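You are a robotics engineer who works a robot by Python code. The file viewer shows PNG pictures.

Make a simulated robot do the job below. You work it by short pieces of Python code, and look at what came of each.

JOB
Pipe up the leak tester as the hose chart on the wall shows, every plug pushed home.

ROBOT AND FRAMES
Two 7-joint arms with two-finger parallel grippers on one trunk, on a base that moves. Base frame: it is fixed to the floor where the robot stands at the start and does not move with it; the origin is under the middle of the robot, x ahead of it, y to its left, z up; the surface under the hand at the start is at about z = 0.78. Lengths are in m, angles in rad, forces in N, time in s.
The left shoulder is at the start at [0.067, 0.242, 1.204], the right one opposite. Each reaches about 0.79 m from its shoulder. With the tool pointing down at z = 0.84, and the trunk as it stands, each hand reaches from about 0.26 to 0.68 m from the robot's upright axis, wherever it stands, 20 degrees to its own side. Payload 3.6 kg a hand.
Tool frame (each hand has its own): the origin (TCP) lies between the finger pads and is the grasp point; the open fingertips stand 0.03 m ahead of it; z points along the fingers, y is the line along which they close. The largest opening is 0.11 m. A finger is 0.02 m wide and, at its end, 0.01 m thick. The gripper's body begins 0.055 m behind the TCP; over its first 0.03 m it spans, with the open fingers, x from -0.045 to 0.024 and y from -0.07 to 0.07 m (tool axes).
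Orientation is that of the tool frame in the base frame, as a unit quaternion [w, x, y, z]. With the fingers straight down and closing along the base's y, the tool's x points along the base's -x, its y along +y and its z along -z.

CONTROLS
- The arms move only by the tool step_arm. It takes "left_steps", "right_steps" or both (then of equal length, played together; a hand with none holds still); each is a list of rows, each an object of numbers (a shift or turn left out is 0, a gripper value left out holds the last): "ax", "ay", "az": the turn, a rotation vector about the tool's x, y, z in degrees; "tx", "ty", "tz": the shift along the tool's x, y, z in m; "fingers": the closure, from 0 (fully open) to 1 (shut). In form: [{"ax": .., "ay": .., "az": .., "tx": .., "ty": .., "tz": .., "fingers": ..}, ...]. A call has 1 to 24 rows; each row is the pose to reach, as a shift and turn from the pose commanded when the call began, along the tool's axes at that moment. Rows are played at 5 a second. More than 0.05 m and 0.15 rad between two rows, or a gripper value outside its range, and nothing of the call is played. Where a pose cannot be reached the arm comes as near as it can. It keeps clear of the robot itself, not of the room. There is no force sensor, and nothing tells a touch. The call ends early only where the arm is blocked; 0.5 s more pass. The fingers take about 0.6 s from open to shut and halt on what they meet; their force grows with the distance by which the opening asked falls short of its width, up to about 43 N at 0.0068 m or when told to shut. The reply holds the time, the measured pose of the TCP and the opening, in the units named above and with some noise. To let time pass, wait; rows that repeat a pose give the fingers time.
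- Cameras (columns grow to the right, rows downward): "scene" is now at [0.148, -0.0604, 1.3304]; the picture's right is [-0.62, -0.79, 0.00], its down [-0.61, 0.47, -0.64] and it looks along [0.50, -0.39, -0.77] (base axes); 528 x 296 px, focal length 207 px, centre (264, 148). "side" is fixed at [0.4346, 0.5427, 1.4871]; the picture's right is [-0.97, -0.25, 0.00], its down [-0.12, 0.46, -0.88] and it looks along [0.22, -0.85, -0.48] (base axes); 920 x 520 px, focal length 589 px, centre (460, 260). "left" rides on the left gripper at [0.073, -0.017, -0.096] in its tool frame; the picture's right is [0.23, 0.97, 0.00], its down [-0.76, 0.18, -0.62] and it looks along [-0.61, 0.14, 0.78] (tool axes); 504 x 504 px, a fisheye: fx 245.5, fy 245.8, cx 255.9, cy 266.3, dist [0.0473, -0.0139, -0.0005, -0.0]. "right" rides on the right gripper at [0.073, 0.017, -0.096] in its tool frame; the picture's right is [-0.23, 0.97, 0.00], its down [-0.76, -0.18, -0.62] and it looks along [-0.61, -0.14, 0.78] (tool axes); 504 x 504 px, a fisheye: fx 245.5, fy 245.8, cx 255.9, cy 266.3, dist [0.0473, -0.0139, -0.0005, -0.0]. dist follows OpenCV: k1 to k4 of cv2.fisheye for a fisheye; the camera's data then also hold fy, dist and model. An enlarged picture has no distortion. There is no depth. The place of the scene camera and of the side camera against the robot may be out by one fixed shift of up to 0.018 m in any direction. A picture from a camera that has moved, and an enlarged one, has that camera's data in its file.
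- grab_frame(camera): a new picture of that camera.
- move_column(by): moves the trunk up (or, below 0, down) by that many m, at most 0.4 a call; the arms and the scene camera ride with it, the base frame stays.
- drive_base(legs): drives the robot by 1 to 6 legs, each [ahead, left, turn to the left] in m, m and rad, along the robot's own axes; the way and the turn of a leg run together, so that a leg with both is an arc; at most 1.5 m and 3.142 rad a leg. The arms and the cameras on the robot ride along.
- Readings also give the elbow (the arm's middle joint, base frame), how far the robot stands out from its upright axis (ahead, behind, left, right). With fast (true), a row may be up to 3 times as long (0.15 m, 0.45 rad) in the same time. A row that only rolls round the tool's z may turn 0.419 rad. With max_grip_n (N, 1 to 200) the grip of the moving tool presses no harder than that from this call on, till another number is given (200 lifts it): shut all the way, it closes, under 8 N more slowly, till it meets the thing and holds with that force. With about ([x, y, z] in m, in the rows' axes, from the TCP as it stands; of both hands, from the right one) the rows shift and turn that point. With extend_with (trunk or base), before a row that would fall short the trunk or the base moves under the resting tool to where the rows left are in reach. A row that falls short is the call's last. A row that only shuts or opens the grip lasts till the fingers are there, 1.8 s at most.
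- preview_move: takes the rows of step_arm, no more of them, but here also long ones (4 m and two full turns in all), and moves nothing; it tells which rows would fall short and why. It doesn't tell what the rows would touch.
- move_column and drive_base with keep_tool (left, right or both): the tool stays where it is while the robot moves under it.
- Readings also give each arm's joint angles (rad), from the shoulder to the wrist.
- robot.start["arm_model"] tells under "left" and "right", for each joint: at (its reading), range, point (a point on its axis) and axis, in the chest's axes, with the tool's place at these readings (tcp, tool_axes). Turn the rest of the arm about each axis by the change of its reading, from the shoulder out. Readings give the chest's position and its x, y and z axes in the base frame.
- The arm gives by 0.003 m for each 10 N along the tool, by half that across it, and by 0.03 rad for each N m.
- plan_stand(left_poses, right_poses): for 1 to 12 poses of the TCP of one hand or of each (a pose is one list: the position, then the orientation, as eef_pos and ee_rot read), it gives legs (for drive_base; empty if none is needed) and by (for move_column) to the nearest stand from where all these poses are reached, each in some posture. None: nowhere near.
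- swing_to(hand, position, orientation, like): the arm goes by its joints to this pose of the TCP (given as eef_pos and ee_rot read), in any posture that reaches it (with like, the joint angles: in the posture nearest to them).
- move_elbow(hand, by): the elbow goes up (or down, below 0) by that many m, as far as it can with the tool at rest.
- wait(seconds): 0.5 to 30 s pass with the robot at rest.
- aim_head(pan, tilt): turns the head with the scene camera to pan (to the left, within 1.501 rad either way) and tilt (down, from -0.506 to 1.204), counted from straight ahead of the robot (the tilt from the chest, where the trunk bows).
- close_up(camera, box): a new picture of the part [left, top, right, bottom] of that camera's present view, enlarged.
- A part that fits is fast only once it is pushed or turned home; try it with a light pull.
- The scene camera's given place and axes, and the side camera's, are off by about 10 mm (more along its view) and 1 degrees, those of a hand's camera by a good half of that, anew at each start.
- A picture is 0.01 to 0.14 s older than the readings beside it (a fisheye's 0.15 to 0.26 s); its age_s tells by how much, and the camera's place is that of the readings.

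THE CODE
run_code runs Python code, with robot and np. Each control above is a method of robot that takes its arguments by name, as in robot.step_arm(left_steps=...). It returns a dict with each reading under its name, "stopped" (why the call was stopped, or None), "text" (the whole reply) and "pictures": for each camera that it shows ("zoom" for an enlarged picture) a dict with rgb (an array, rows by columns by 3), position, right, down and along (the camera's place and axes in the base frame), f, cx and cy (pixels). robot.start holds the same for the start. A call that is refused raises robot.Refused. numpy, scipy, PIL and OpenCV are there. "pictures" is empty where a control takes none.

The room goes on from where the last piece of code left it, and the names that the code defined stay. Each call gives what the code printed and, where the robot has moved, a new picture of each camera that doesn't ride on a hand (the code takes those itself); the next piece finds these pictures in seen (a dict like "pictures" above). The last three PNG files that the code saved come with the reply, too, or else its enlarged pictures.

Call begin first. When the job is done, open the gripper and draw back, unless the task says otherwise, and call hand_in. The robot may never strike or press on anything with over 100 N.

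Request:
begin()

```text
The code runs in /workdir/runs/start0.
time_s: 0.0
left_eef_pos: [0.412, -0.0247, 1.2487]
left_ee_rot: [-0.001, -0.001, 1.0, 0.0]
left_width: 0.1102
left_joint angles: [2.356, 0.106, -1.644, 1.414, -1.621, 2.059, -2.517]
left_elbow: [0.3186, 0.2473, 1.3897]
right_eef_pos: [0.3527, -0.4475, 1.2127]
right_ee_rot: [0.001, 0.0, 1.0, 0.0]
right_width: 0.1101
right_joint angles: [0.271, 2.349, -0.103, 1.866, 2.861, -1.721, 0.667]
right_elbow: [0.0659, -0.4655, 1.4216]
trunk travel left (down, up): [-0.32, 0.443]
robot x, y, heading: [-0.0041, 0.004, 0.002]
stands out: [0.469, 0.27, 0.308, 0.536]
chest position: [0.0478, 0.001, 1.2074]
chest axes: [[0.9914, 0.0, -0.1305], [0.0, 1.0, 0.0002], [0.1305, -0.0002, 0.9914]]
head pan, tilt: [-0.663, 0.88]
at 0 s; pictures: scene, side
```

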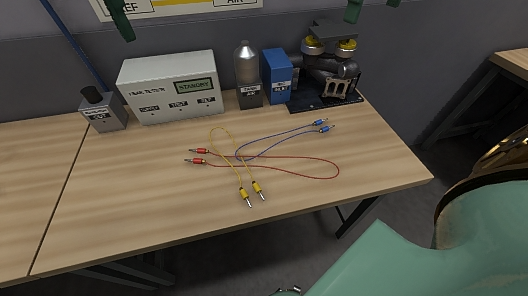

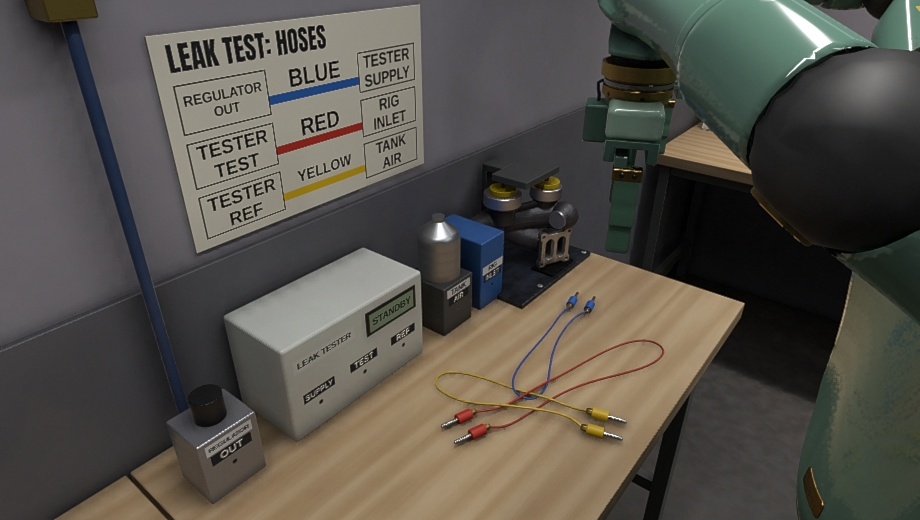

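```python
import json
from PIL import Image
s=robot.start
print(s.keys())
print(s['arm_model'])
for k,v in s['pictures'].items(): print(k,{a:b for a,b in v.items() if a!='rgb'})
r=robot.close_up(camera='side',box=[140,0,440,260]); Image.fromarray(r['pictures']['zoom']['rgb']).save('a.png'); print(r['text'])
r=robot.close_up(camera='side',box=[400,270,700,470]); Image.fromarray(r['pictures']['zoom']['rgb']).save('b.png')
r=robot.close_up(camera='side',box=[150,190,550,510]); Image.fromarray(r['pictures']['zoom']['rgb']).save('c.png')
print({a:b for a,b in r['pictures']['zoom'].items() if a!='rgb'}, r['pictures']['zoom']['rgb'].shape)
```

```text
dict_keys(['stopped', 'text', 'time_s', 'left_eef_pos', 'left_ee_rot', 'left_width', 'left_joint angles', 'left_elbow', 'right_eef_pos', 'right_ee_rot', 'right_width', 'right_joint angles', 'right_elbow', 'trunk travel left (down, up)', 'robot x, y, heading', 'stands out', 'chest position', 'chest axes', 'head pan, tilt', 'pictures', 'arm_model'])
{'left': {'at': [2.35532, 0.10577, -1.6434, 1.41302, -1.62124, 2.05914, -2.51711], 'range': [[-1.15192, 2.96706], [-0.40143, 2.56563], [-2.56563, 2.56563], [0.03491, 2.51327], [-2.86234, 2.86234], [-2.86234, 2.86234], [-3.00197, 3.00197]], 'point': [[0.0195, 0.1739, 0.0002], [0.0195, 0.242, 0.0002], [0.0853, 0.2519, 0.0659], [0.2426, 0.246, 0.2201], [0.2839, 0.1649, 0.2526], [0.3299, -0.0237, 0.2787], [0.337, -0.0237, 0.2242]], 'axis': [[0.0, -1.0, 0.0002], [-0.7068, 0.0002, 0.7074], [-0.7034, -0.1058, -0.7029], [0.6996, 0.0719, -0.711], [-0.2347, 0.9628, -0.1336], [0.4357, 0.7036, 0.5614], [-0.13, 0.0003, 0.9915]], 'slides': [False, False, False, False, False, False, False], 'tcp': [0.3546, -0.0237, 0.0903], 'tool_axes': [[-0.9915, -0.0018, -0.13], [-0.0017, 1.0, -0.0005], [0.13, -0.0003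, -0.9915]]}, 'right': {'at': [0.27035, 2.34869, -0.10245, 1.86576, 2.8599, -1.72037, 0.66689], 'range': [[-1.15192, 2.96706], [-0.40143, 2.56563], [-2.56563, 2.56563], [0.03491, 2.51327], [-2.86234, 2.86234], [-2.86234, 2.86234], [-3.00197, 3.00197]], 'point': [[0.0194, -0.1734, 0.0002], [0.0194, -0.2415, 0.0003], [0.0019, -0.3081, 0.0636], [-0.0106, -0.4658, 0.217], [0.0837, -0.4735, 0.2367], [0.2777, -0.4464, 0.2349], [0.2848, -0.4464, 0.1804]], 'axis': [[0.0, -1.0, 0.0002], [-0.9636, 0.0, -0.2675], [-0.1877, -0.7122, 0.6764], [-0.091, 0.6983, 0.71], [0.9903, 0.1384, -0.0092], [0.5962, -0.6807, -0.4257], [0.1306, -0.0003, -0.9914]], 'slides': [False, False, False, False, False, False, False], 'tcp': [0.3025, -0.4465, 0.0465], 'tool_axes': [[-0.9914, 0.0002, -0.1306], [0.0003, 1.0, -0.0003], [0.1306, -0.0003, -0.9914]]}}
scene {'position': array([ 0.148 , -0.0604,  1.3304]), 'right': array([-6.159e-01, -7.878e-01,  1.000e-04]), 'down': array([-0.6074,  0.4747, -0.6369]), 'along': array([ 0.5017, -0.3923, -0.7709]), 'f': 207.2, 'cx': 264.0, 'cy': 148.0, 'age_s': 0.112}
right {'position': array([ 0.2805, -0.4293,  1.3082]), 'right': array([2.271e-01, 9.739e-01, 3.000e-04]), 'down': array([ 0.7623, -0.1779,  0.6223]), 'along': array([ 0.6061, -0.1411, -0.7828]), 'f': 245.5, 'cx': 255.9, 'cy': 266.3, 'fy': 245.8, 'dist': array([ 0.0473, -0.0139, -0.0005, -0.    ]), 'model': 'fisheye', 'age_s': 0.214}
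left {'position': array([ 0.3383, -0.0418,  1.3452]), 'right': array([-0.2292,  0.9733, -0.0011]), 'down': array([0.7618, 0.1801, 0.6223]), 'along': array([ 0.6059,  0.1418, -0.7828]), 'f': 245.5, 'cx': 255.9, 'cy': 266.3, 'fy': 245.8, 'dist': array([ 0.0473, -0.0139, -0.0005, -0.    ]), 'model': 'fisheye', 'age_s': 0.193}
side {'position': array([0.4346, 0.5427, 1.4871]), 'right': array([-0.9677, -0.2522,  0.    ]), 'down': array([-0.1205,  0.4624, -0.8784]), 'along': array([ 0.2216, -0.85  , -0.4779]), 'f': 589.2, 'cx': 460.0, 'cy': 260.0, 'age_s': 0.111}
2.00 times; it has an f, cx and cy of its own
{'position': array([0.4346, 0.5427, 1.4871]), 'right': array([-0.9677, -0.2522,  0.    ]), 'down': array([-0.1205,  0.4624, -0.8784]), 'along': array([ 0.2216, -0.85  , -0.4779]), 'f': 957.5, 'cx': 638.8, 'cy': 113.8, 'age_s': 0.111} (520, 920, 3)
at 0 s; pictures: a.png, b.png, c.png
```

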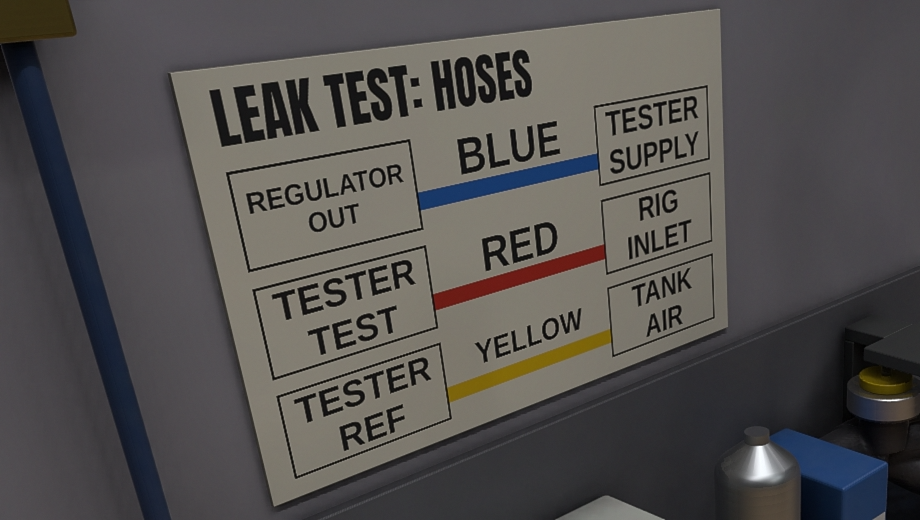

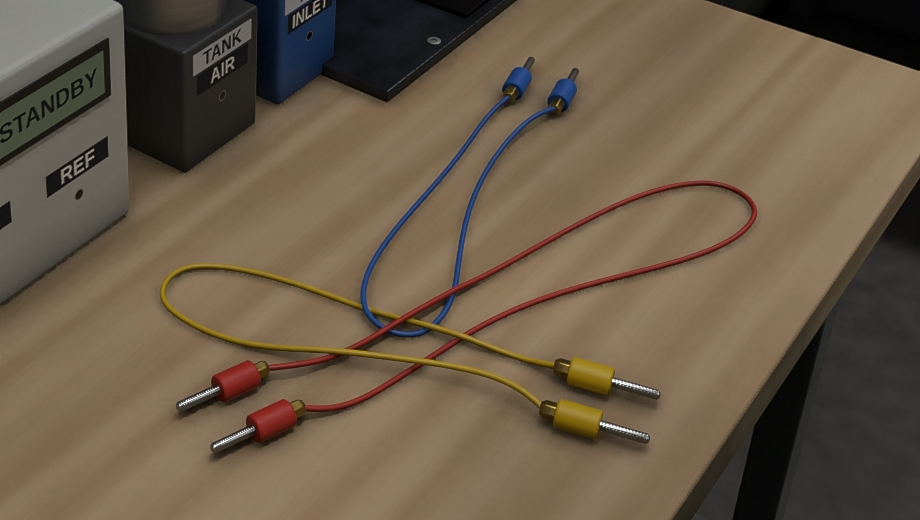

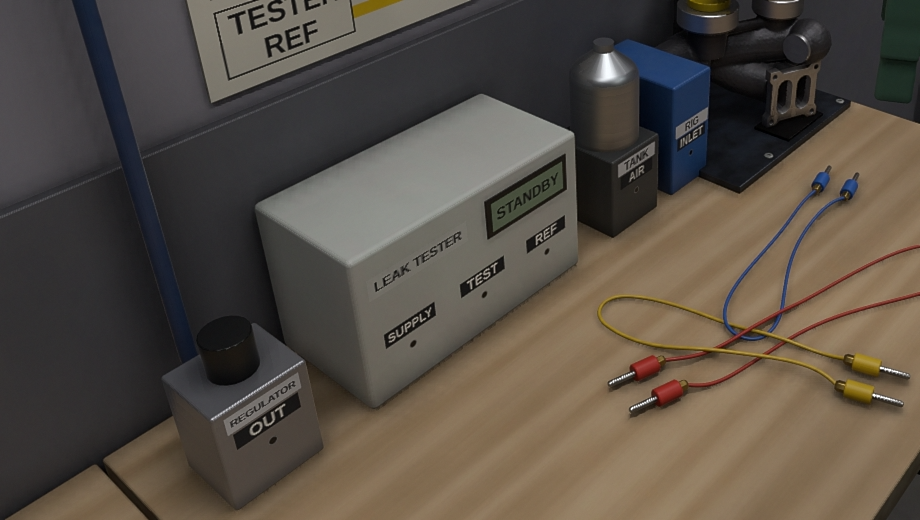

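```python
import cv2
from scipy.spatial.transform import Rotation as Rot
np.set_printoptions(precision=4,suppress=True,linewidth=150)
def ray(p,u,v):
    if p.get('model')=='fisheye':
        K=np.array([[p['f'],0,p['cx']],[0,p['fy'],p['cy']],[0,0,1]])
        x,y=cv2.fisheye.undistortPoints(np.array([[[u,v]]],float),K,np.array(p['dist'],float))[0,0]
    else:
        x=(u-p['cx'])/p['f']; y=(v-p['cy'])/p.get('fy',p['f'])
    d=np.array(p['along'])+x*np.array(p['right'])+y*np.array(p['down'])
    return np.array(p['position']),d/np.linalg.norm(d)
def onz(p,u,v,z):
    o,d=ray(p,u,v); return o+d*(z-o[2])/d[2]
def proj(p,X):
    d=np.array(X)-p['position']; c=np.array([d@p['right'],d@p['down'],d@p['along']])
    if p.get('model')=='fisheye':
        K=np.array([[p['f'],0,p['cx']],[0,p['fy'],p['cy']],[0,0,1]])
        return cv2.fisheye.projectPoints(c.reshape(1,1,3),np.zeros(3),np.zeros(3),K,np.array(p['dist'],float))[0][0,0]
    return np.array([p['cx']+p['f']*c[0]/c[2],p['cy']+p.get('fy',p['f'])*c[1]/c[2]])
def tri(rays):
    A=np.zeros((3,3));b=np.zeros(3)
    for o,d in rays:
        M=np.eye(3)-np.outer(d,d);A+=M;b+=M@o
    X=np.linalg.solve(A,b)
    return X,[float(np.linalg.norm(np.cross(X-o,d))) for o,d in rays]
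def save(p,n): Image.fromarray(p['rgb'] if isinstance(p,dict) else p).save(n)
sc=s['pictures']['scene'];sd=s['pictures']['side']
for n,a,b in [('red1',(201,151),(463,416)),('red2',(198,161),(478,431)),('y1',(244,193),(594,431)),('y2',(256,186),(599,413)),('b1',(318,122),(572,301)),('b2',(324,129),(590,305)),
 ('reg',(107,124),(235,461)),('supply',(152,116),(321,402)),('test',(180,111),(365,371)),('ref',(208,106),(404,345)),('tank',(251,100),(455,307)),('rig',(282,93),(497,283)),('corner',(434,178),(744,303))]:
    print(n,tri([ray(sc,*a),ray(sd,*b)]), onz(sd,*b,0.78))
for uv in [(0,281),(200,237),(434,178),(357,87)]: print(onz(sc,*uv,0.78))
r=robot.close_up(camera='scene',box=[70,30,370,200]); save(r['pictures']['zoom'],'a.png')
save(s['pictures']['left'],'b.png');save(s['pictures']['right'],'c.png')
```

```text
red1 (array([ 0.6121, -0.1604,  0.8001]), [0.0014892614952485316, 0.0014892614952486884]) [ 0.6185 -0.1827  0.78  ]
red2 (array([ 0.5808, -0.134 ,  0.8003]), [0.0012818691312702951, 0.001281869131270412]) [ 0.5861 -0.1554  0.78  ]
y1 (array([ 0.4021, -0.1867,  0.7946]), [0.0012131118061451715, 0.001213111806145241]) [ 0.4023 -0.2033  0.78  ]
y2 (array([ 0.3968, -0.2255,  0.7991]), [0.0010479590162581658, 0.001047959016258166]) [ 0.3966 -0.248   0.78  ]
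b1 (array([ 0.4722, -0.5709,  0.7938]), [4.0545549038008626e-05, 4.05455490380462e-05]) [ 0.473 -0.593  0.78 ]
b2 (array([ 0.4327, -0.5587,  0.7966]), [0.0008068507182382933, 0.0008068507182381773]) [ 0.4332 -0.5865  0.78  ]
reg (array([0.8932, 0.0453, 0.8338]), [0.003326263941445029, 0.0033262639414450134]) [0.9348 0.0008 0.78  ]
supply (array([ 0.8264, -0.0904,  0.8415]), [0.0022854193275739453, 0.0022854193275739115]) [ 0.8661 -0.1536  0.78  ]
test (array([ 0.7885, -0.1784,  0.8428]), [0.0016927819367813868, 0.0016927819367812836]) [ 0.8247 -0.251   0.78  ]
ref (array([ 0.752 , -0.2707,  0.84  ]), [0.0004520955839772053, 0.00045209558397697893]) [ 0.781  -0.3453  0.78  ]
tank (array([ 0.6968, -0.4255,  0.8306]), [0.0020986475137147217, 0.0020986475137147577]) [ 0.7187 -0.5038  0.78  ]
rig (array([ 0.6332, -0.5274,  0.8456]), [0.004674037165684134, 0.0046740371656841945]) [ 0.6501 -0.6277  0.78  ]
corner (array([ 0.092 , -0.7048,  0.762 ]), [0.005864965306291042, 0.005864965306290905]) [ 0.1037 -0.6808  0.78  ]
[0.5662 0.367  0.78  ]
[ 0.3751 -0.0315  0.78  ]
[ 0.0896 -0.679   0.78  ]
[ 0.5293 -0.896   0.78  ]
at 0 s; pictures: a.png, b.png, c.png
```

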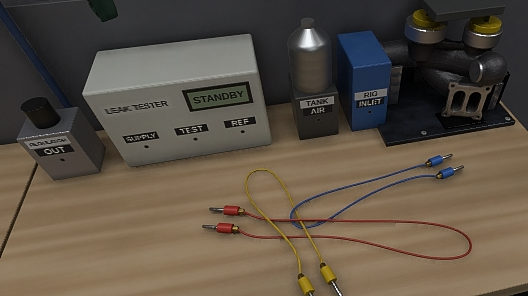

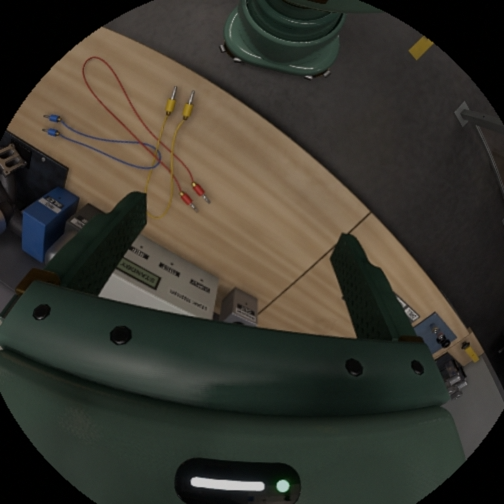

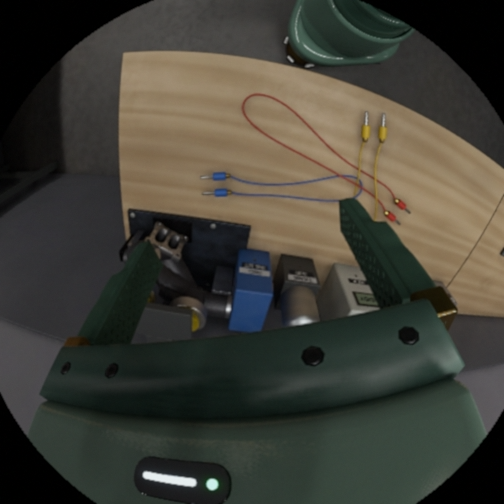

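```python
def zoom(cam,box,n=None):
    p=robot.close_up(camera=cam,box=[float(b) for b in box])['pictures']['zoom']
    if n: save(p,n)
    return p
z1=zoom('side',[470,365,590,433],'a.png')
z2=zoom('side',[430,390,530,450],'b.png')
z3=zoom('side',[290,320,430,420],'c.png')
print(z1['f'],z2['f'],z3['f'])
```

```text
4505.8 5106.5 3063.9
at 0 s; pictures: a.png, b.png, c.png
```

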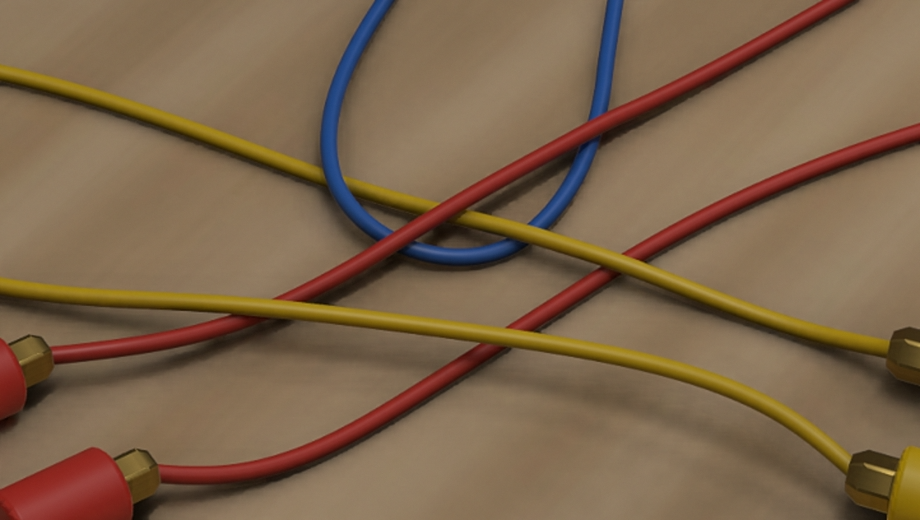

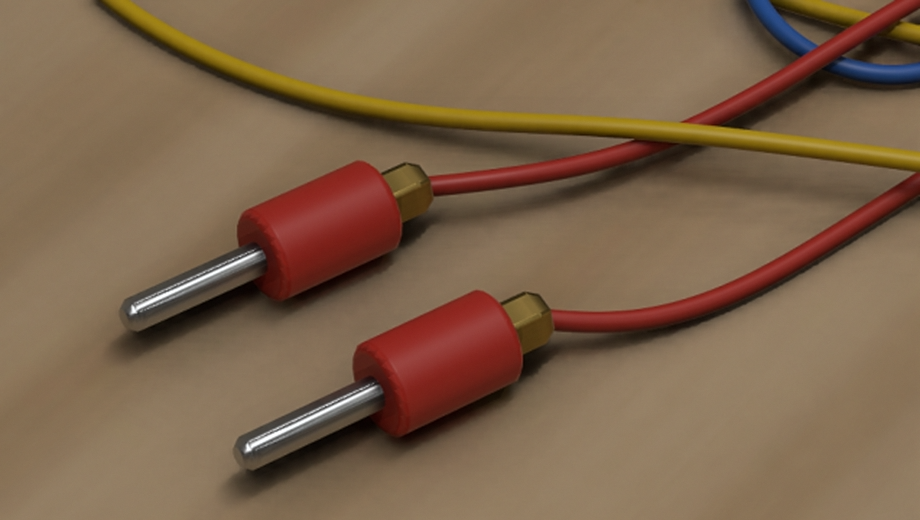

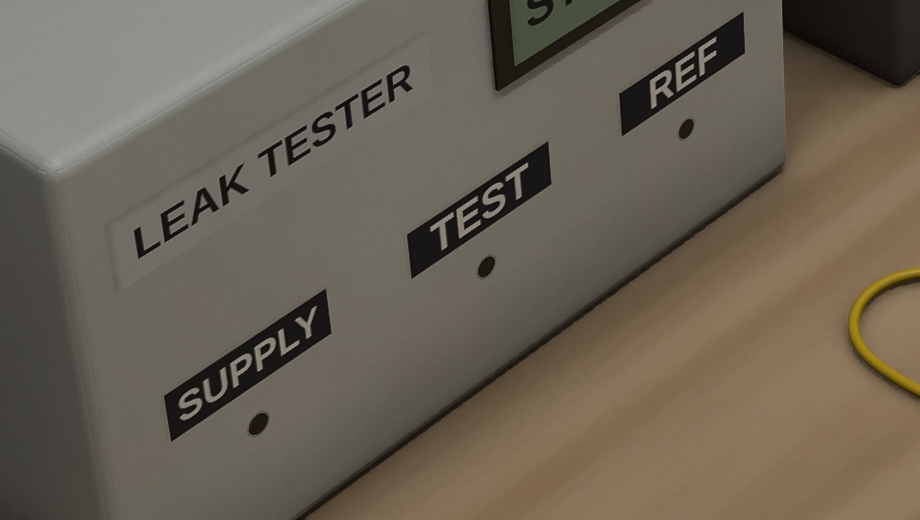

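```python
r=robot.drive_base(legs=[[0,0,-0.424]]); print(r['text'])
r=robot.aim_head(pan=0.0,tilt=1.0)
pl=robot.grab_frame(camera='left')['pictures']['left']; pr=robot.grab_frame(camera='right')['pictures']['right']
save(np.hstack([pl['rgb'],pr['rgb']]),'a.png')
```

```text
time_s: 1.8
left_eef_pos: [0.364, -0.1937, 1.2497]
left_ee_rot: [-0.001, 0.214, 0.977, 0.001]
left_width: 0.1102
left_joint angles: [2.356, 0.106, -1.644, 1.412, -1.621, 2.061, -2.519]
left_elbow: [0.3892, 0.0878, 1.3909]
right_eef_pos: [0.1345, -0.5543, 1.2132]
right_ee_rot: [0.001, 0.214, 0.977, 0.0]
right_width: 0.1101
right_joint angles: [0.269, 2.349, -0.101, 1.866, 2.861, -1.721, 0.667]
right_elbow: [-0.1359, -0.4507, 1.4234]
trunk travel left (down, up): [-0.32, 0.443]
robot x, y, heading: [-0.0002, -0.0005, -0.434]
stands out: [0.469, 0.307, 0.308, 0.536]
chest position: [0.0428, -0.0191, 1.2063]
chest axes: [[0.8997, -0.4164, -0.1307], [0.42, 0.9075, -0.0001], [0.1187, -0.0548, 0.9914]]
head pan, tilt: [-0.663, 0.88]
at 3 s; pictures: scene, side, a.png
```

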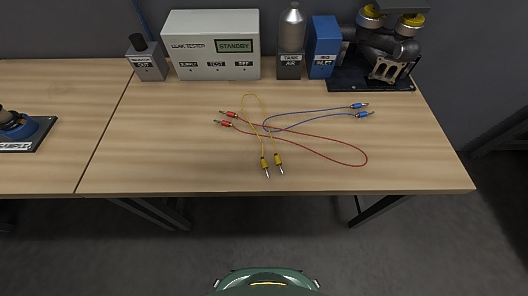

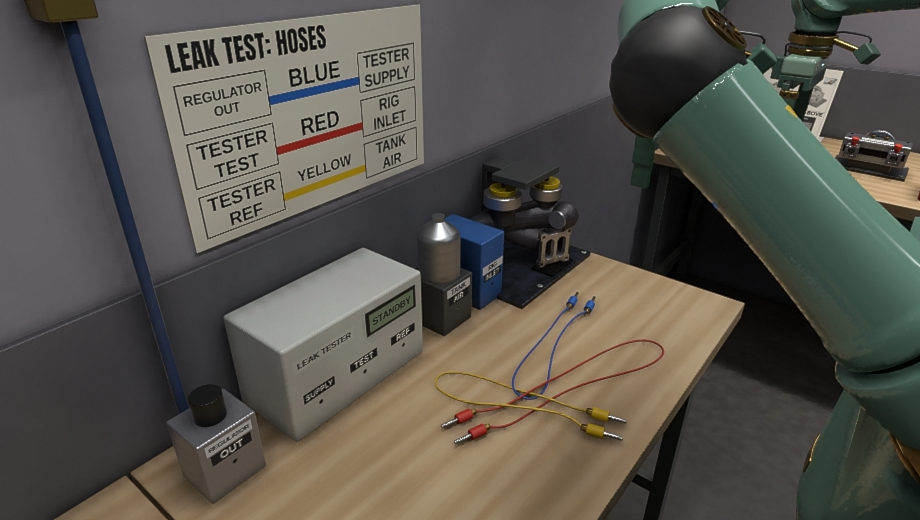

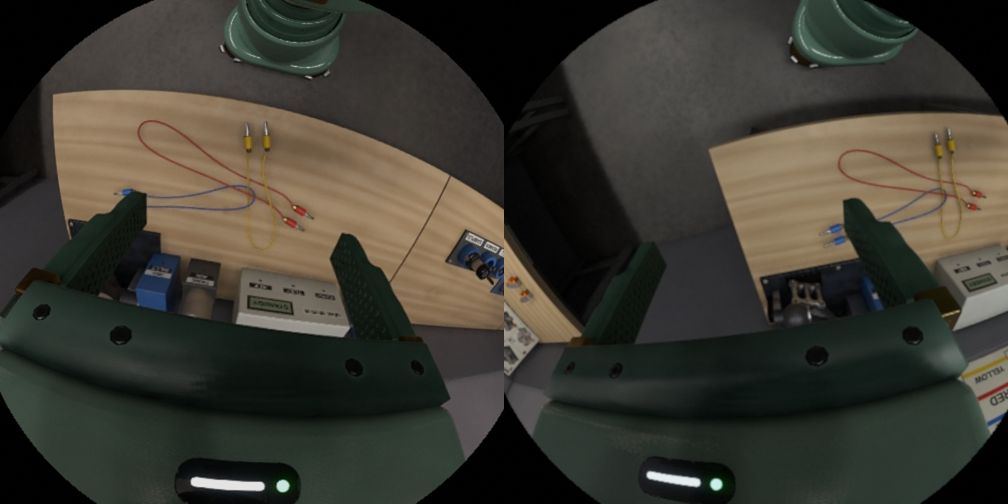

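```python
TH=-0.428
RT=Rot.from_euler('z',TH)
def B(p): return RT.apply(np.array(p,float))       # bench -> base
def T(p): return RT.inv().apply(np.array(p,float)) # base -> bench
R0=Rot.from_matrix(np.diag([-1.,1,-1]))
def ori(yaw=0,tilt=0,roll=0):
    return Rot.from_euler('z',TH+np.radians(yaw))*Rot.from_euler('x',np.radians(roll))*Rot.from_euler('y',-np.radians(tilt))*R0
def q2r(q): return Rot.from_quat([q[1],q[2],q[3],q[0]])
def r2q(R): q=R.as_quat(); return [float(q[3]),float(q[0]),float(q[1]),float(q[2])]
ST={}
def upd(r):
    for k,v in r.items():
        if k not in('pictures','text'): ST[k]=v
    if r.get('stopped'): print('STOPPED:',r['stopped'])
    return r
upd(r)
def pose(h): return np.array(ST[h+'_eef_pos']),q2r(ST[h+'_ee_rot'])
def mkrows(p0,Ra,way,dl=0.03,da=0.12,fingers=None):
    rows=[];pp,RR=p0,Ra
    for p1,R1 in way:
        rv=(RR.inv()*R1).as_rotvec()
        n=max(1,int(np.ceil(max(np.linalg.norm(p1-pp)/dl,np.linalg.norm(rv)/da))))
        for i in range(1,n+1):
            p=pp+(p1-pp)*i/n; R=RR*Rot.from_rotvec(rv*i/n)
            rows.append((p,R))
        pp,RR=p1,R1
    return rows
def rel(p0,Ra,rows,fingers=None):
    out=[]
    for p,R in rows:
        t=Ra.inv().apply(p-p0); a=np.degrees((Ra.inv()*R).as_rotvec())
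        d=dict(tx=float(t[0]),ty=float(t[1]),tz=float(t[2]),ax=float(a[0]),ay=float(a[1]),az=float(a[2]))
        if fingers is not None: d['fingers']=float(fingers)
        out.append(d)
    return out
def preview(h,way):
    p0,Ra=pose(h)
    return robot.preview_move(**{h+'_steps':rel(p0,Ra,way)})['text']
scn=seen['scene']
for uv,z in [((217,281),0.08),((317,283),0.08),((267,270),0.25),((267,270),0.7),((74,193),0.785),((476,189),0.785),((131,61),0.785),((183,228),0.0),((352,226),0.0)]:
    print(uv,T(onz(scn,*uv,z)))
for w in (-0.22,0.06,0.41):
    print(w,robot.plan_stand(right_poses=[list(map(float,B([0.77,w,0.85])))+r2q(ori(0,35))])['text'])
print(preview('right',[(B([0.77,-0.22,0.85]),ori(0,35))]))
print(preview('left',[(B([0.77,0.25,0.85]),ori(0,35))]))
```

```text
(217, 281) [0.1587 0.2358 0.08  ]
(317, 283) [ 0.148  -0.2663  0.08  ]
(267, 270) [ 0.1989 -0.0143  0.25  ]
(267, 270) [ 0.1819 -0.0087  0.7   ]
(74, 193) [0.3596 0.5092 0.785 ]
(476, 189) [ 0.3659 -0.5779  0.785 ]
(131, 61) [0.9366 0.5531 0.785 ]
(183, 228) [0.4302 0.4891 0.    ]
(352, 226) [ 0.4371 -0.5382  0.    ]
-0.22 legs: []
by: -0.3
0.06 legs: [[0.15, 0.075, 0.0]]
by: -0.1
0.41 legs: [[0.15, 0.3, 0.0], [0.0, 0.0, 0.262]]
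by: -0.1
right hand would fall short: row 1 (row 1: joint 1, 2 at its end (1 is at the shoulder); short by 0.178 m and 0.175 rad; the last pose is in reach with the trunk moved by -0.15 m; with extend_with the robot looks for a place from which the rows are in reach)
left hand would fall short: row 1 (row 1: joint 7 at its end (1 is at the shoulder); short by 0.035 m and 0.035 rad; the last pose is in reach with the trunk moved by -0.15 m; with extend_with the robot looks for a place from which the rows are in reach)
at 3 s; pictures: scene, side
```

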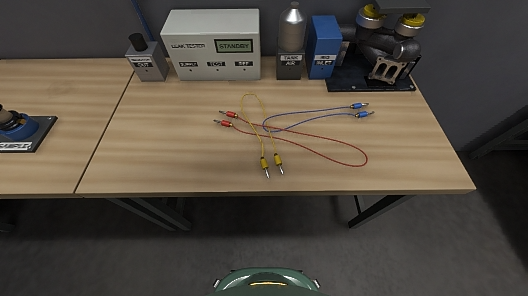

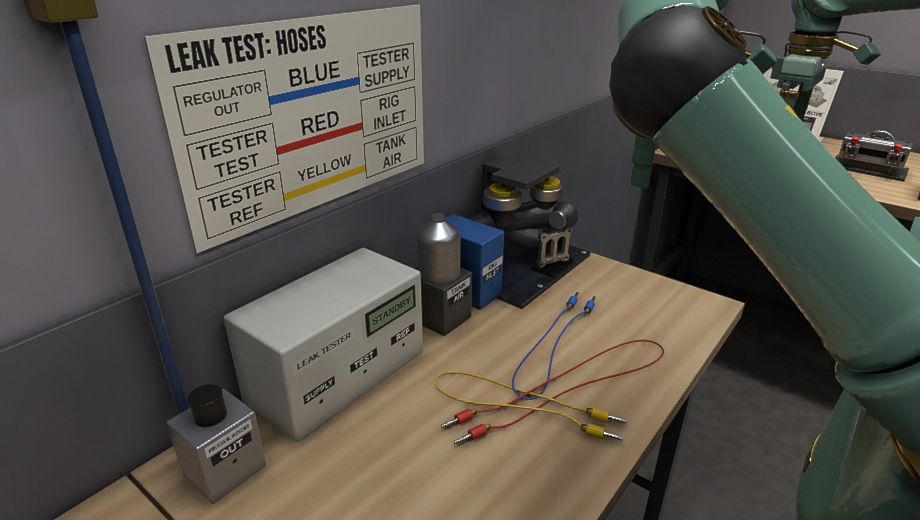

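```python
from scipy.optimize import least_squares
AM=s['arm_model']
def fk_chest(h,q):
    m=AM[h]; R=np.eye(3); t=np.zeros(3); pts=[]
    for i in range(7):
        a=np.array(m['axis'][i]);a/=np.linalg.norm(a); p=np.array(m['point'][i])
        pts.append(R@p+t)
        Ri=Rot.from_rotvec(a*(q[i]-m['at'][i])).as_matrix()
        t=t+R@(p-Ri@p); R=R@Ri
    return R@np.array(m['tcp'])+t, R@np.array(m['tool_axes']).T, pts
def fk(h,q,ch=None):
    cp,ca=ch if ch else (np.array(ST['chest position']),np.array(ST['chest axes']).T)
    p,R,pts=fk_chest(h,q)
    return cp+ca@p, ca@R, [cp+ca@x for x in pts]
def ik(h,p,R,q0,ch=None,wq=0.002):
    rg=np.array(AM[h]['range']); Rm=R.as_matrix(); mid=rg.mean(1); hw=(rg[:,1]-rg[:,0])/2
    def f(q):
        pp,RR,_=fk(h,q,ch)
        return np.r_[(pp-p),0.2*Rot.from_matrix(RR@Rm.T).as_rotvec(),wq*((q-mid)/hw)**3]
    o=least_squares(f,np.clip(q0,rg[:,0]+1e-3,rg[:,1]-1e-3),bounds=(rg[:,0],rg[:,1]),max_nfev=80)
    return o.x,np.linalg.norm(o.fun[:6]),np.min(np.minimum(o.x-rg[:,0],rg[:,1]-o.x))
def iks(h,p,R,n=14,ch=None):
    rg=np.array(AM[h]['range']); rng=np.random.default_rng(0); out=[]
    for i in range(n):
        q,e,m=ik(h,p,R,rng.uniform(rg[:,0],rg[:,1]),ch)
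        if e<0.003 and all(np.linalg.norm(q-o[0])>0.3 for o in out): out.append((q,e,m))
    return sorted(out,key=lambda o:-o[2])
r=upd(robot.drive_base(legs=[[0.10,0.0,0.006]])); print(r['text'])
for h in('left','right'): print(fk(h,ST[h+'_joint angles'])[0],ST[h+'_eef_pos'])
for h,w in(('right',-0.22),('right',0.06),('left',0.25),('left',0.06)):
    print(h,w)
    for q,e,m in iks(h,B([0.76,w,0.852]),ori(0,35)): print('  ',q,round(m,2),T(fk(h,q)[2][3]))
pl=robot.grab_frame(camera='left')['pictures']['left']; pr=robot.grab_frame(camera='right')['pictures']['right']
save(np.hstack([pl['rgb'],pr['rgb']]),'a.png')
```

```text
time_s: 5.3
left_eef_pos: [0.4544, -0.2349, 1.2494]
left_ee_rot: [0.0, 0.212, 0.977, 0.001]
left_width: 0.1102
left_joint angles: [2.356, 0.106, -1.644, 1.414, -1.621, 2.059, -2.519]
left_elbow: [0.478, 0.0531, 1.3915]
right_eef_pos: [0.2266, -0.5952, 1.213]
right_ee_rot: [-0.001, 0.213, 0.977, 0.0]
right_width: 0.1101
right_joint angles: [0.269, 2.349, -0.101, 1.866, 2.861, -1.721, 0.667]
right_elbow: [-0.0443, -0.4911, 1.4227]
trunk travel left (down, up): [-0.32, 0.443]
robot x, y, heading: [0.0913, -0.0397, -0.429]
stands out: [0.47, 0.306, 0.308, 0.536]
chest position: [0.1324, -0.0608, 1.2066]
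chest axes: [[0.9015, -0.4124, -0.1313], [0.416, 0.9093, 0.0002], [0.1193, -0.0548, 0.9913]]
head pan, tilt: [0.0, 1.0]
[ 0.4529 -0.2333  1.2495] [0.4544, -0.2349, 1.2494]
[ 0.2251 -0.5937  1.2128] [0.2266, -0.5952, 1.213]
right -0.22
   [ 1.0775  0.4945 -1.1257  1.2219  0.9425 -1.1864  1.085 ] 0.9 [ 0.4047 -0.367   1.0466]
   [ 0.9214  0.3961 -0.7975  1.2221  0.8199 -1.3028  0.9415] 0.8 [ 0.3891 -0.3432  1.0106]
   [ 1.5477  0.4988 -1.9962  1.2222 -2.3934  0.8018 -2.1728] 0.47 [ 0.4458 -0.3681  1.1483]
   [ 1.7942 -0.4014  2.5505  1.2219 -1.0418 -0.4199 -1.2835] 0.0 [ 0.4592 -0.1353  1.2073]
   [ 1.7943 -0.4014  2.5507  1.2216  1.8867  0.4194  1.6468] 0.0 [ 0.4592 -0.1353  1.2073]
right 0.06
   [ 1.3031 -0.4014 -1.4769  0.2531  0.9873 -0.985   1.2032] 0.0 [ 0.42   -0.0936  1.0997]
   [ 1.3489 -0.4014 -1.8027  0.2593 -2.3526  0.945  -2.4079] 0.0 [ 0.4215 -0.0942  1.1025]
left 0.25
   [ 1.1072  0.5711 -1.1863  1.2292  0.9947 -1.1188  1.0504] 0.97 [0.4011 0.3872 1.0581]
   [ 0.9846  0.5126 -0.9424  1.2291  0.9189 -1.2127  0.9567] 0.91 [0.3903 0.3738 1.0309]
   [ 0.8699  0.4147 -0.6778  1.2291  0.8176 -1.306   0.8371] 0.82 [0.3794 0.3503 1.0031]
   [ 1.541   0.566  -1.9819  1.229  -2.3657  0.7673 -2.2288] 0.5 [0.4376 0.386  1.1482]
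   [ 1.7462 -0.3972  2.4176  1.2293  1.9087  0.5453  1.6222] 0.0 [0.461  0.1385 1.1954]
   [ 1.7423 -0.4014  2.4082  1.2288 -0.9514 -0.5509 -1.2334] 0.0 [0.4606 0.1375 1.1944]
left 0.06
   [ 1.1638  0.1224 -1.2527  1.0006  0.8548 -1.2737  1.3245] 0.52 [0.4387 0.2519 1.0517]
   [ 1.5375  0.0948 -2.0344  1.0003 -2.3786  0.9363 -2.0584] 0.48 [0.4719 0.2448 1.1401]
at 5 s; pictures: scene, side, a.png
```

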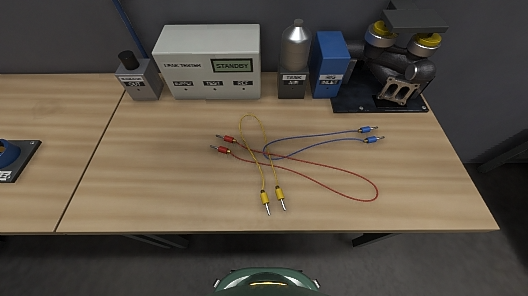

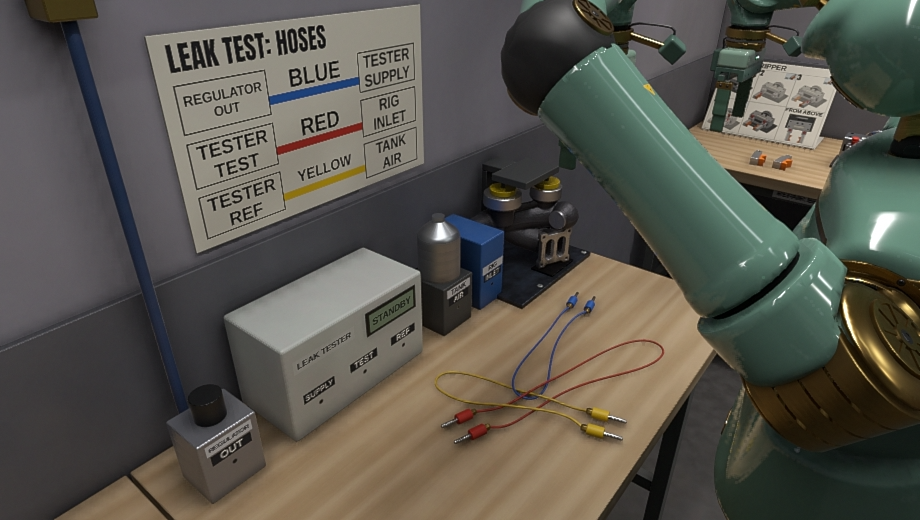

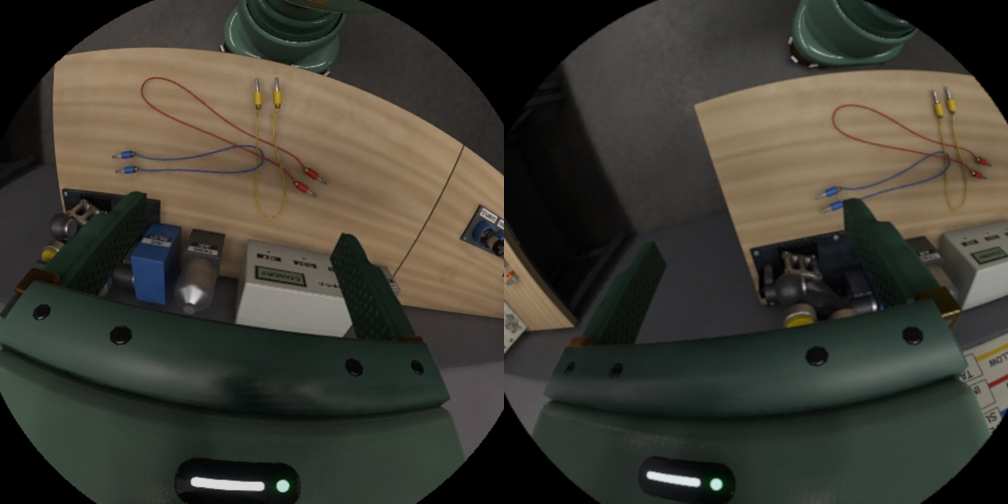

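```python
QN=np.array([1.08,0.5,-1.13,1.22,0.94,-1.19,1.08])
tg={'left':B([0.58,0.27,1.08]),'right':B([0.58,-0.27,1.08])}
for h in tg:
    q,e,m=ik(h,tg[h],ori(0,35),QN); print(h,q,e,m)
    q0=np.array(ST[h+'_joint angles'])
    for a in np.linspace(0,1,6):
        p,R,pts=fk(h,q0+(q-q0)*a); print('   ',T(p),T(pts[3]),T(pts[5]))
```

```text
left [ 1.5778  1.1428 -1.3124  2.2639  1.6088 -1.7324  1.647 ] 1.6253022548765198e-05 0.24932709162656153
    [ 0.5089 -0.0243  1.2495] [0.4152 0.2454 1.3931] [ 0.5091 -0.0245  1.4395]
    [ 0.4861 -0.0789  1.265 ] [0.434  0.3097 1.3502] [0.5339 0.0431 1.4025]
    [ 0.5233 -0.079   1.3446] [0.4334 0.3712 1.3017] [0.5428 0.1095 1.3591]
    [0.6298 0.0104 1.3466] [0.4125 0.4273 1.2548] [0.5346 0.1715 1.3138]
    [0.6725 0.1434 1.2183] [0.3735 0.4754 1.2164] [0.5098 0.226  1.2712]
    [0.58 0.27 1.08] [0.3205 0.5135 1.1925] [0.471  0.27   1.2356]
right [ 1.5806  1.138  -1.3151  2.2607  1.6085 -1.7318  1.6464] 1.6024896115429573e-05 0.2525313450239115
    [ 0.4513 -0.4467  1.2128] [ 0.1635 -0.4661  1.4231] [ 0.4516 -0.4467  1.4029]
    [ 0.43   -0.4915  1.1553] [ 0.1309 -0.5151  1.3539] [ 0.4197 -0.4962  1.345 ]
    [ 0.4435 -0.4852  1.0925] [ 0.1374 -0.5451  1.2783] [ 0.4223 -0.4934  1.2812]
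    [ 0.4863 -0.4372  1.0524] [ 0.1805 -0.5545  1.2168] [ 0.4472 -0.444   1.2382]
    [ 0.5391 -0.361   1.0491] [ 0.2476 -0.5434  1.1857] [ 0.4703 -0.3628  1.2262]
    [ 0.58 -0.27  1.08] [ 0.3205 -0.5134  1.1926] [ 0.471  -0.2699  1.2357]
at 5 s; pictures: none, as the robot has not moved
```

```python
def swing(h,pT,R,like=None):
    p=B(pT)
    q,e,m=ik(h,p,R,QN if like is None else like)
    r=upd(robot.swing_to(hand=h,position=[float(x) for x in p],orientation=r2q(R),like=[float(x) for x in q]))
    print(h,T(ST[h+'_eef_pos']),ST[h+'_joint angles'])
    return r
swing('right',[0.60,-0.27,1.06],ori(0,35))
swing('left',[0.60,0.27,1.06],ori(0,35))
def grab(c):
    r=robot.grab_frame(camera=c); upd(r); return r['pictures'][c]
pl=grab('left');pr=grab('right')
save(np.hstack([pl['rgb'],pr['rgb']]),'a.png')
print(robot.grab_frame(camera='left')['text'])
print(ST)
```

```text
right [ 0.6005 -0.2702  1.0589] [1.463, 1.093, -1.257, 2.187, 1.527, -1.709, 1.599]
left [0.5999 0.2707 1.0587] [1.485, 1.107, -1.283, 2.192, 1.52, -1.681, 1.588]
taken
{'stopped': None, 'time_s': 12.4, 'left_eef_pos': [0.6582, -0.0027, 1.0587], 'left_ee_rot': [0.294, 0.204, 0.932, -0.064], 'left_width': 0.1102, 'left_joint angles': [1.485, 1.107, -1.283, 2.192, 1.52, -1.681, 1.588], 'left_elbow': [0.5077, 0.3231, 1.179], 'right_eef_pos': [0.4346, -0.4953, 1.0592], 'right_ee_rot': [0.293, 0.204, 0.932, -0.063], 'right_width': 0.1101, 'right_joint angles': [1.463, 1.093, -1.255, 2.185, 1.529, -1.707, 1.595], 'right_elbow': [0.0901, -0.5971, 1.1754], 'trunk travel left (down, up)': [-0.32, 0.443], 'robot x, y, heading': [0.0911, -0.0397, -0.429], 'stands out': [0.528, 0.306, 0.577, 0.575], 'chest position': [0.1321, -0.0604, 1.2067], 'chest axes': [[0.9016, -0.4126, -0.13], [0.4161, 0.9093, 0.0], [0.1182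, -0.0541, 0.9915]], 'head pan, tilt': [0.0, 1.0], 'taken': ''}
at 12 s; pictures: scene, side, a.png
```

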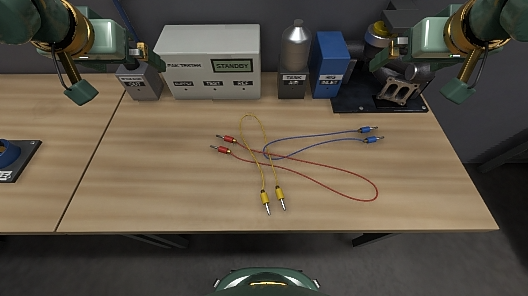

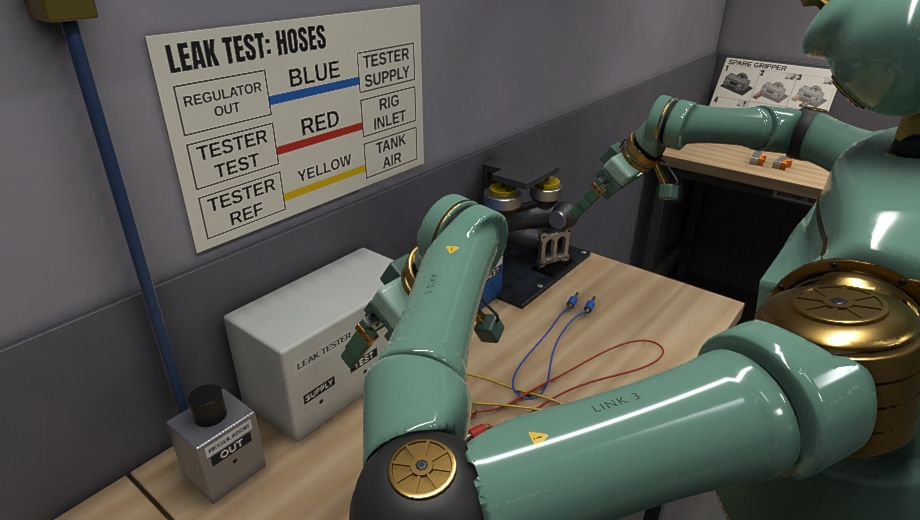

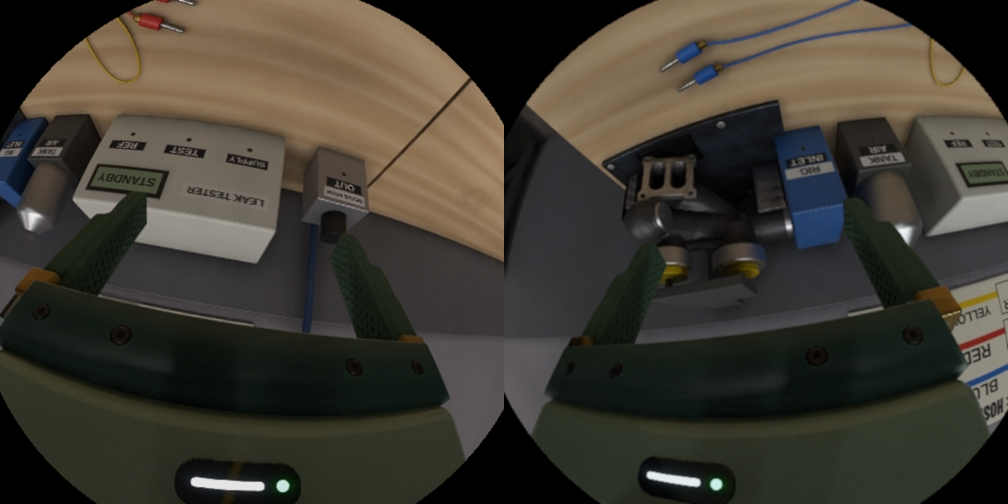

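```python
def go(h,way,dl=0.03,da=0.12,fingers=None,verbose=True,**kw):
    """way: list of (pos in bench frame, Rot)"""
    way=[(B(p),R) for p,R in way]
    p0,Ra=pose(h); rows=mkrows(p0,Ra,way,dl,da)
    while rows:
        ch,rows=rows[:24],rows[24:]
        r=upd(robot.step_arm(**{h+'_steps':rel(p0,Ra,ch,fingers)},**kw))
        p1,R1=pose(h); err=np.linalg.norm(p1-ch[-1][0]); ea=(R1.inv()*ch[-1][1]).magnitude()
        if r.get('stopped') or err>0.008 or ea>0.05:
            print('SHORT',err,ea,r['text'][:400]); return False
        p0,Ra=ch[-1]
    if verbose: print(h,'at',T(p1),'err mm',np.round(T(p1-way[-1][0])*1000,1),'ang',round(ea,4),'w',ST[h+'_width'],'q',ST[h+'_joint angles'])
    return True
def flip(p):
    q=dict(p); H,W=p['rgb'].shape[:2]
    q['rgb']=p['rgb'][::-1,::-1].copy(); q['right']=-p['right']; q['down']=-p['down']; q['cx']=W-1-p['cx']; q['cy']=H-1-p['cy']; return q
def zat(cam,X,half,full=None):
    full=full or grab(cam)
    u,v=proj(full,B(X)); H,W=full['rgb'].shape[:2]
    hx=half; hy=half*H/W
    u=np.clip(u,hx,W-hx); v=np.clip(v,hy,H-hy)
    r=robot.close_up(camera=cam,box=[float(u-hx),float(v-hy),float(u+hx),float(v+hy)]); upd(r)
    p=r['pictures']['zoom']; return p
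PORT={'reg':[0.795,0.408,0.834],'supply':[0.79,0.257,0.84],'test':[0.792,0.161,0.84],'ref':[0.796,0.062,0.84],'tank':[0.81,-0.10,0.83],'rig':[0.794,-0.22,0.845]}
ims=[]
for cam,n in(('left','reg'),('left','supply'),('left','ref'),('right','rig'),('right','tank'),('right','ref')):
    p=zat(cam,PORT[n],42); print(n,{a:b for a,b in p.items() if a!='rgb'},proj(p,B(PORT[n]))); ims.append(p['rgb'])
save(np.vstack([np.hstack(ims[:3]),np.hstack(ims[3:])]),'a.png')
print({a:b for a,b in pl.items() if a!='rgb'})
```

```text
reg {'position': array([0.5469, 0.0289, 1.097 ]), 'right': array([ 0.2353,  0.9629, -0.1318]), 'down': array([0.3152, 0.0526, 0.9475]), 'along': array([ 0.9194, -0.2645, -0.2911]), 'f': 1185.0, 'cx': -161.1, 'cy': 701.0, 'age_s': 0.192} [226.3262 278.183 ]
supply {'position': array([0.5469, 0.0289, 1.097 ]), 'right': array([ 0.2353,  0.9629, -0.1318]), 'down': array([0.3152, 0.0526, 0.9475]), 'along': array([ 0.9194, -0.2645, -0.2911]), 'f': 1209.7, 'cx': 321.0, 'cy': 814.5, 'age_s': 0.192} [257.7349 274.5954]
ref {'position': array([0.5469, 0.0289, 1.097 ]), 'right': array([ 0.2353,  0.9629, -0.1318]), 'down': array([0.3152, 0.0526, 0.9475]), 'along': array([ 0.9194, -0.2645, -0.2911]), 'f': 852.4, 'cx': 822.8, 'cy': 785.0, 'age_s': 0.192} [298.791  297.2947]
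rig {'position': array([ 0.3363, -0.4321,  1.0959]), 'right': array([0.5758, 0.8072, 0.1299]), 'down': array([ 0.1695, -0.2733,  0.9469]), 'along': array([ 0.7998, -0.5232, -0.2941]), 'f': 1173.7, 'cx': 44.7, 'cy': 801.6, 'age_s': 0.213} [234.6049 277.7889]
tank {'position': array([ 0.3363, -0.4321,  1.0959]), 'right': array([0.5758, 0.8072, 0.1299]), 'down': array([ 0.1695, -0.2733,  0.9469]), 'along': array([ 0.7998, -0.5232, -0.2941]), 'f': 963.0, 'cx': -254.7, 'cy': 802.2, 'age_s': 0.213} [212.9922 291.9657]
ref {'position': array([ 0.3363, -0.4321,  1.0959]), 'right': array([0.5758, 0.8072, 0.1299]), 'down': array([ 0.1695, -0.2733,  0.9469]), 'along': array([ 0.7998, -0.5232, -0.2941]), 'f': 531.5, 'cx': -365.8, 'cy': 661.2, 'age_s': 0.213} [180.848  307.1147]
{'position': array([0.5469, 0.0289, 1.097 ]), 'right': array([ 0.2353,  0.9629, -0.1318]), 'down': array([0.3152, 0.0526, 0.9475]), 'along': array([ 0.9194, -0.2645, -0.2911]), 'f': 245.5, 'cx': 255.9, 'cy': 266.3, 'fy': 245.8, 'dist': array([ 0.0473, -0.0139, -0.0005, -0.    ]), 'model': 'fisheye', 'age_s': 0.192}
at 12 s; pictures: a.png
```

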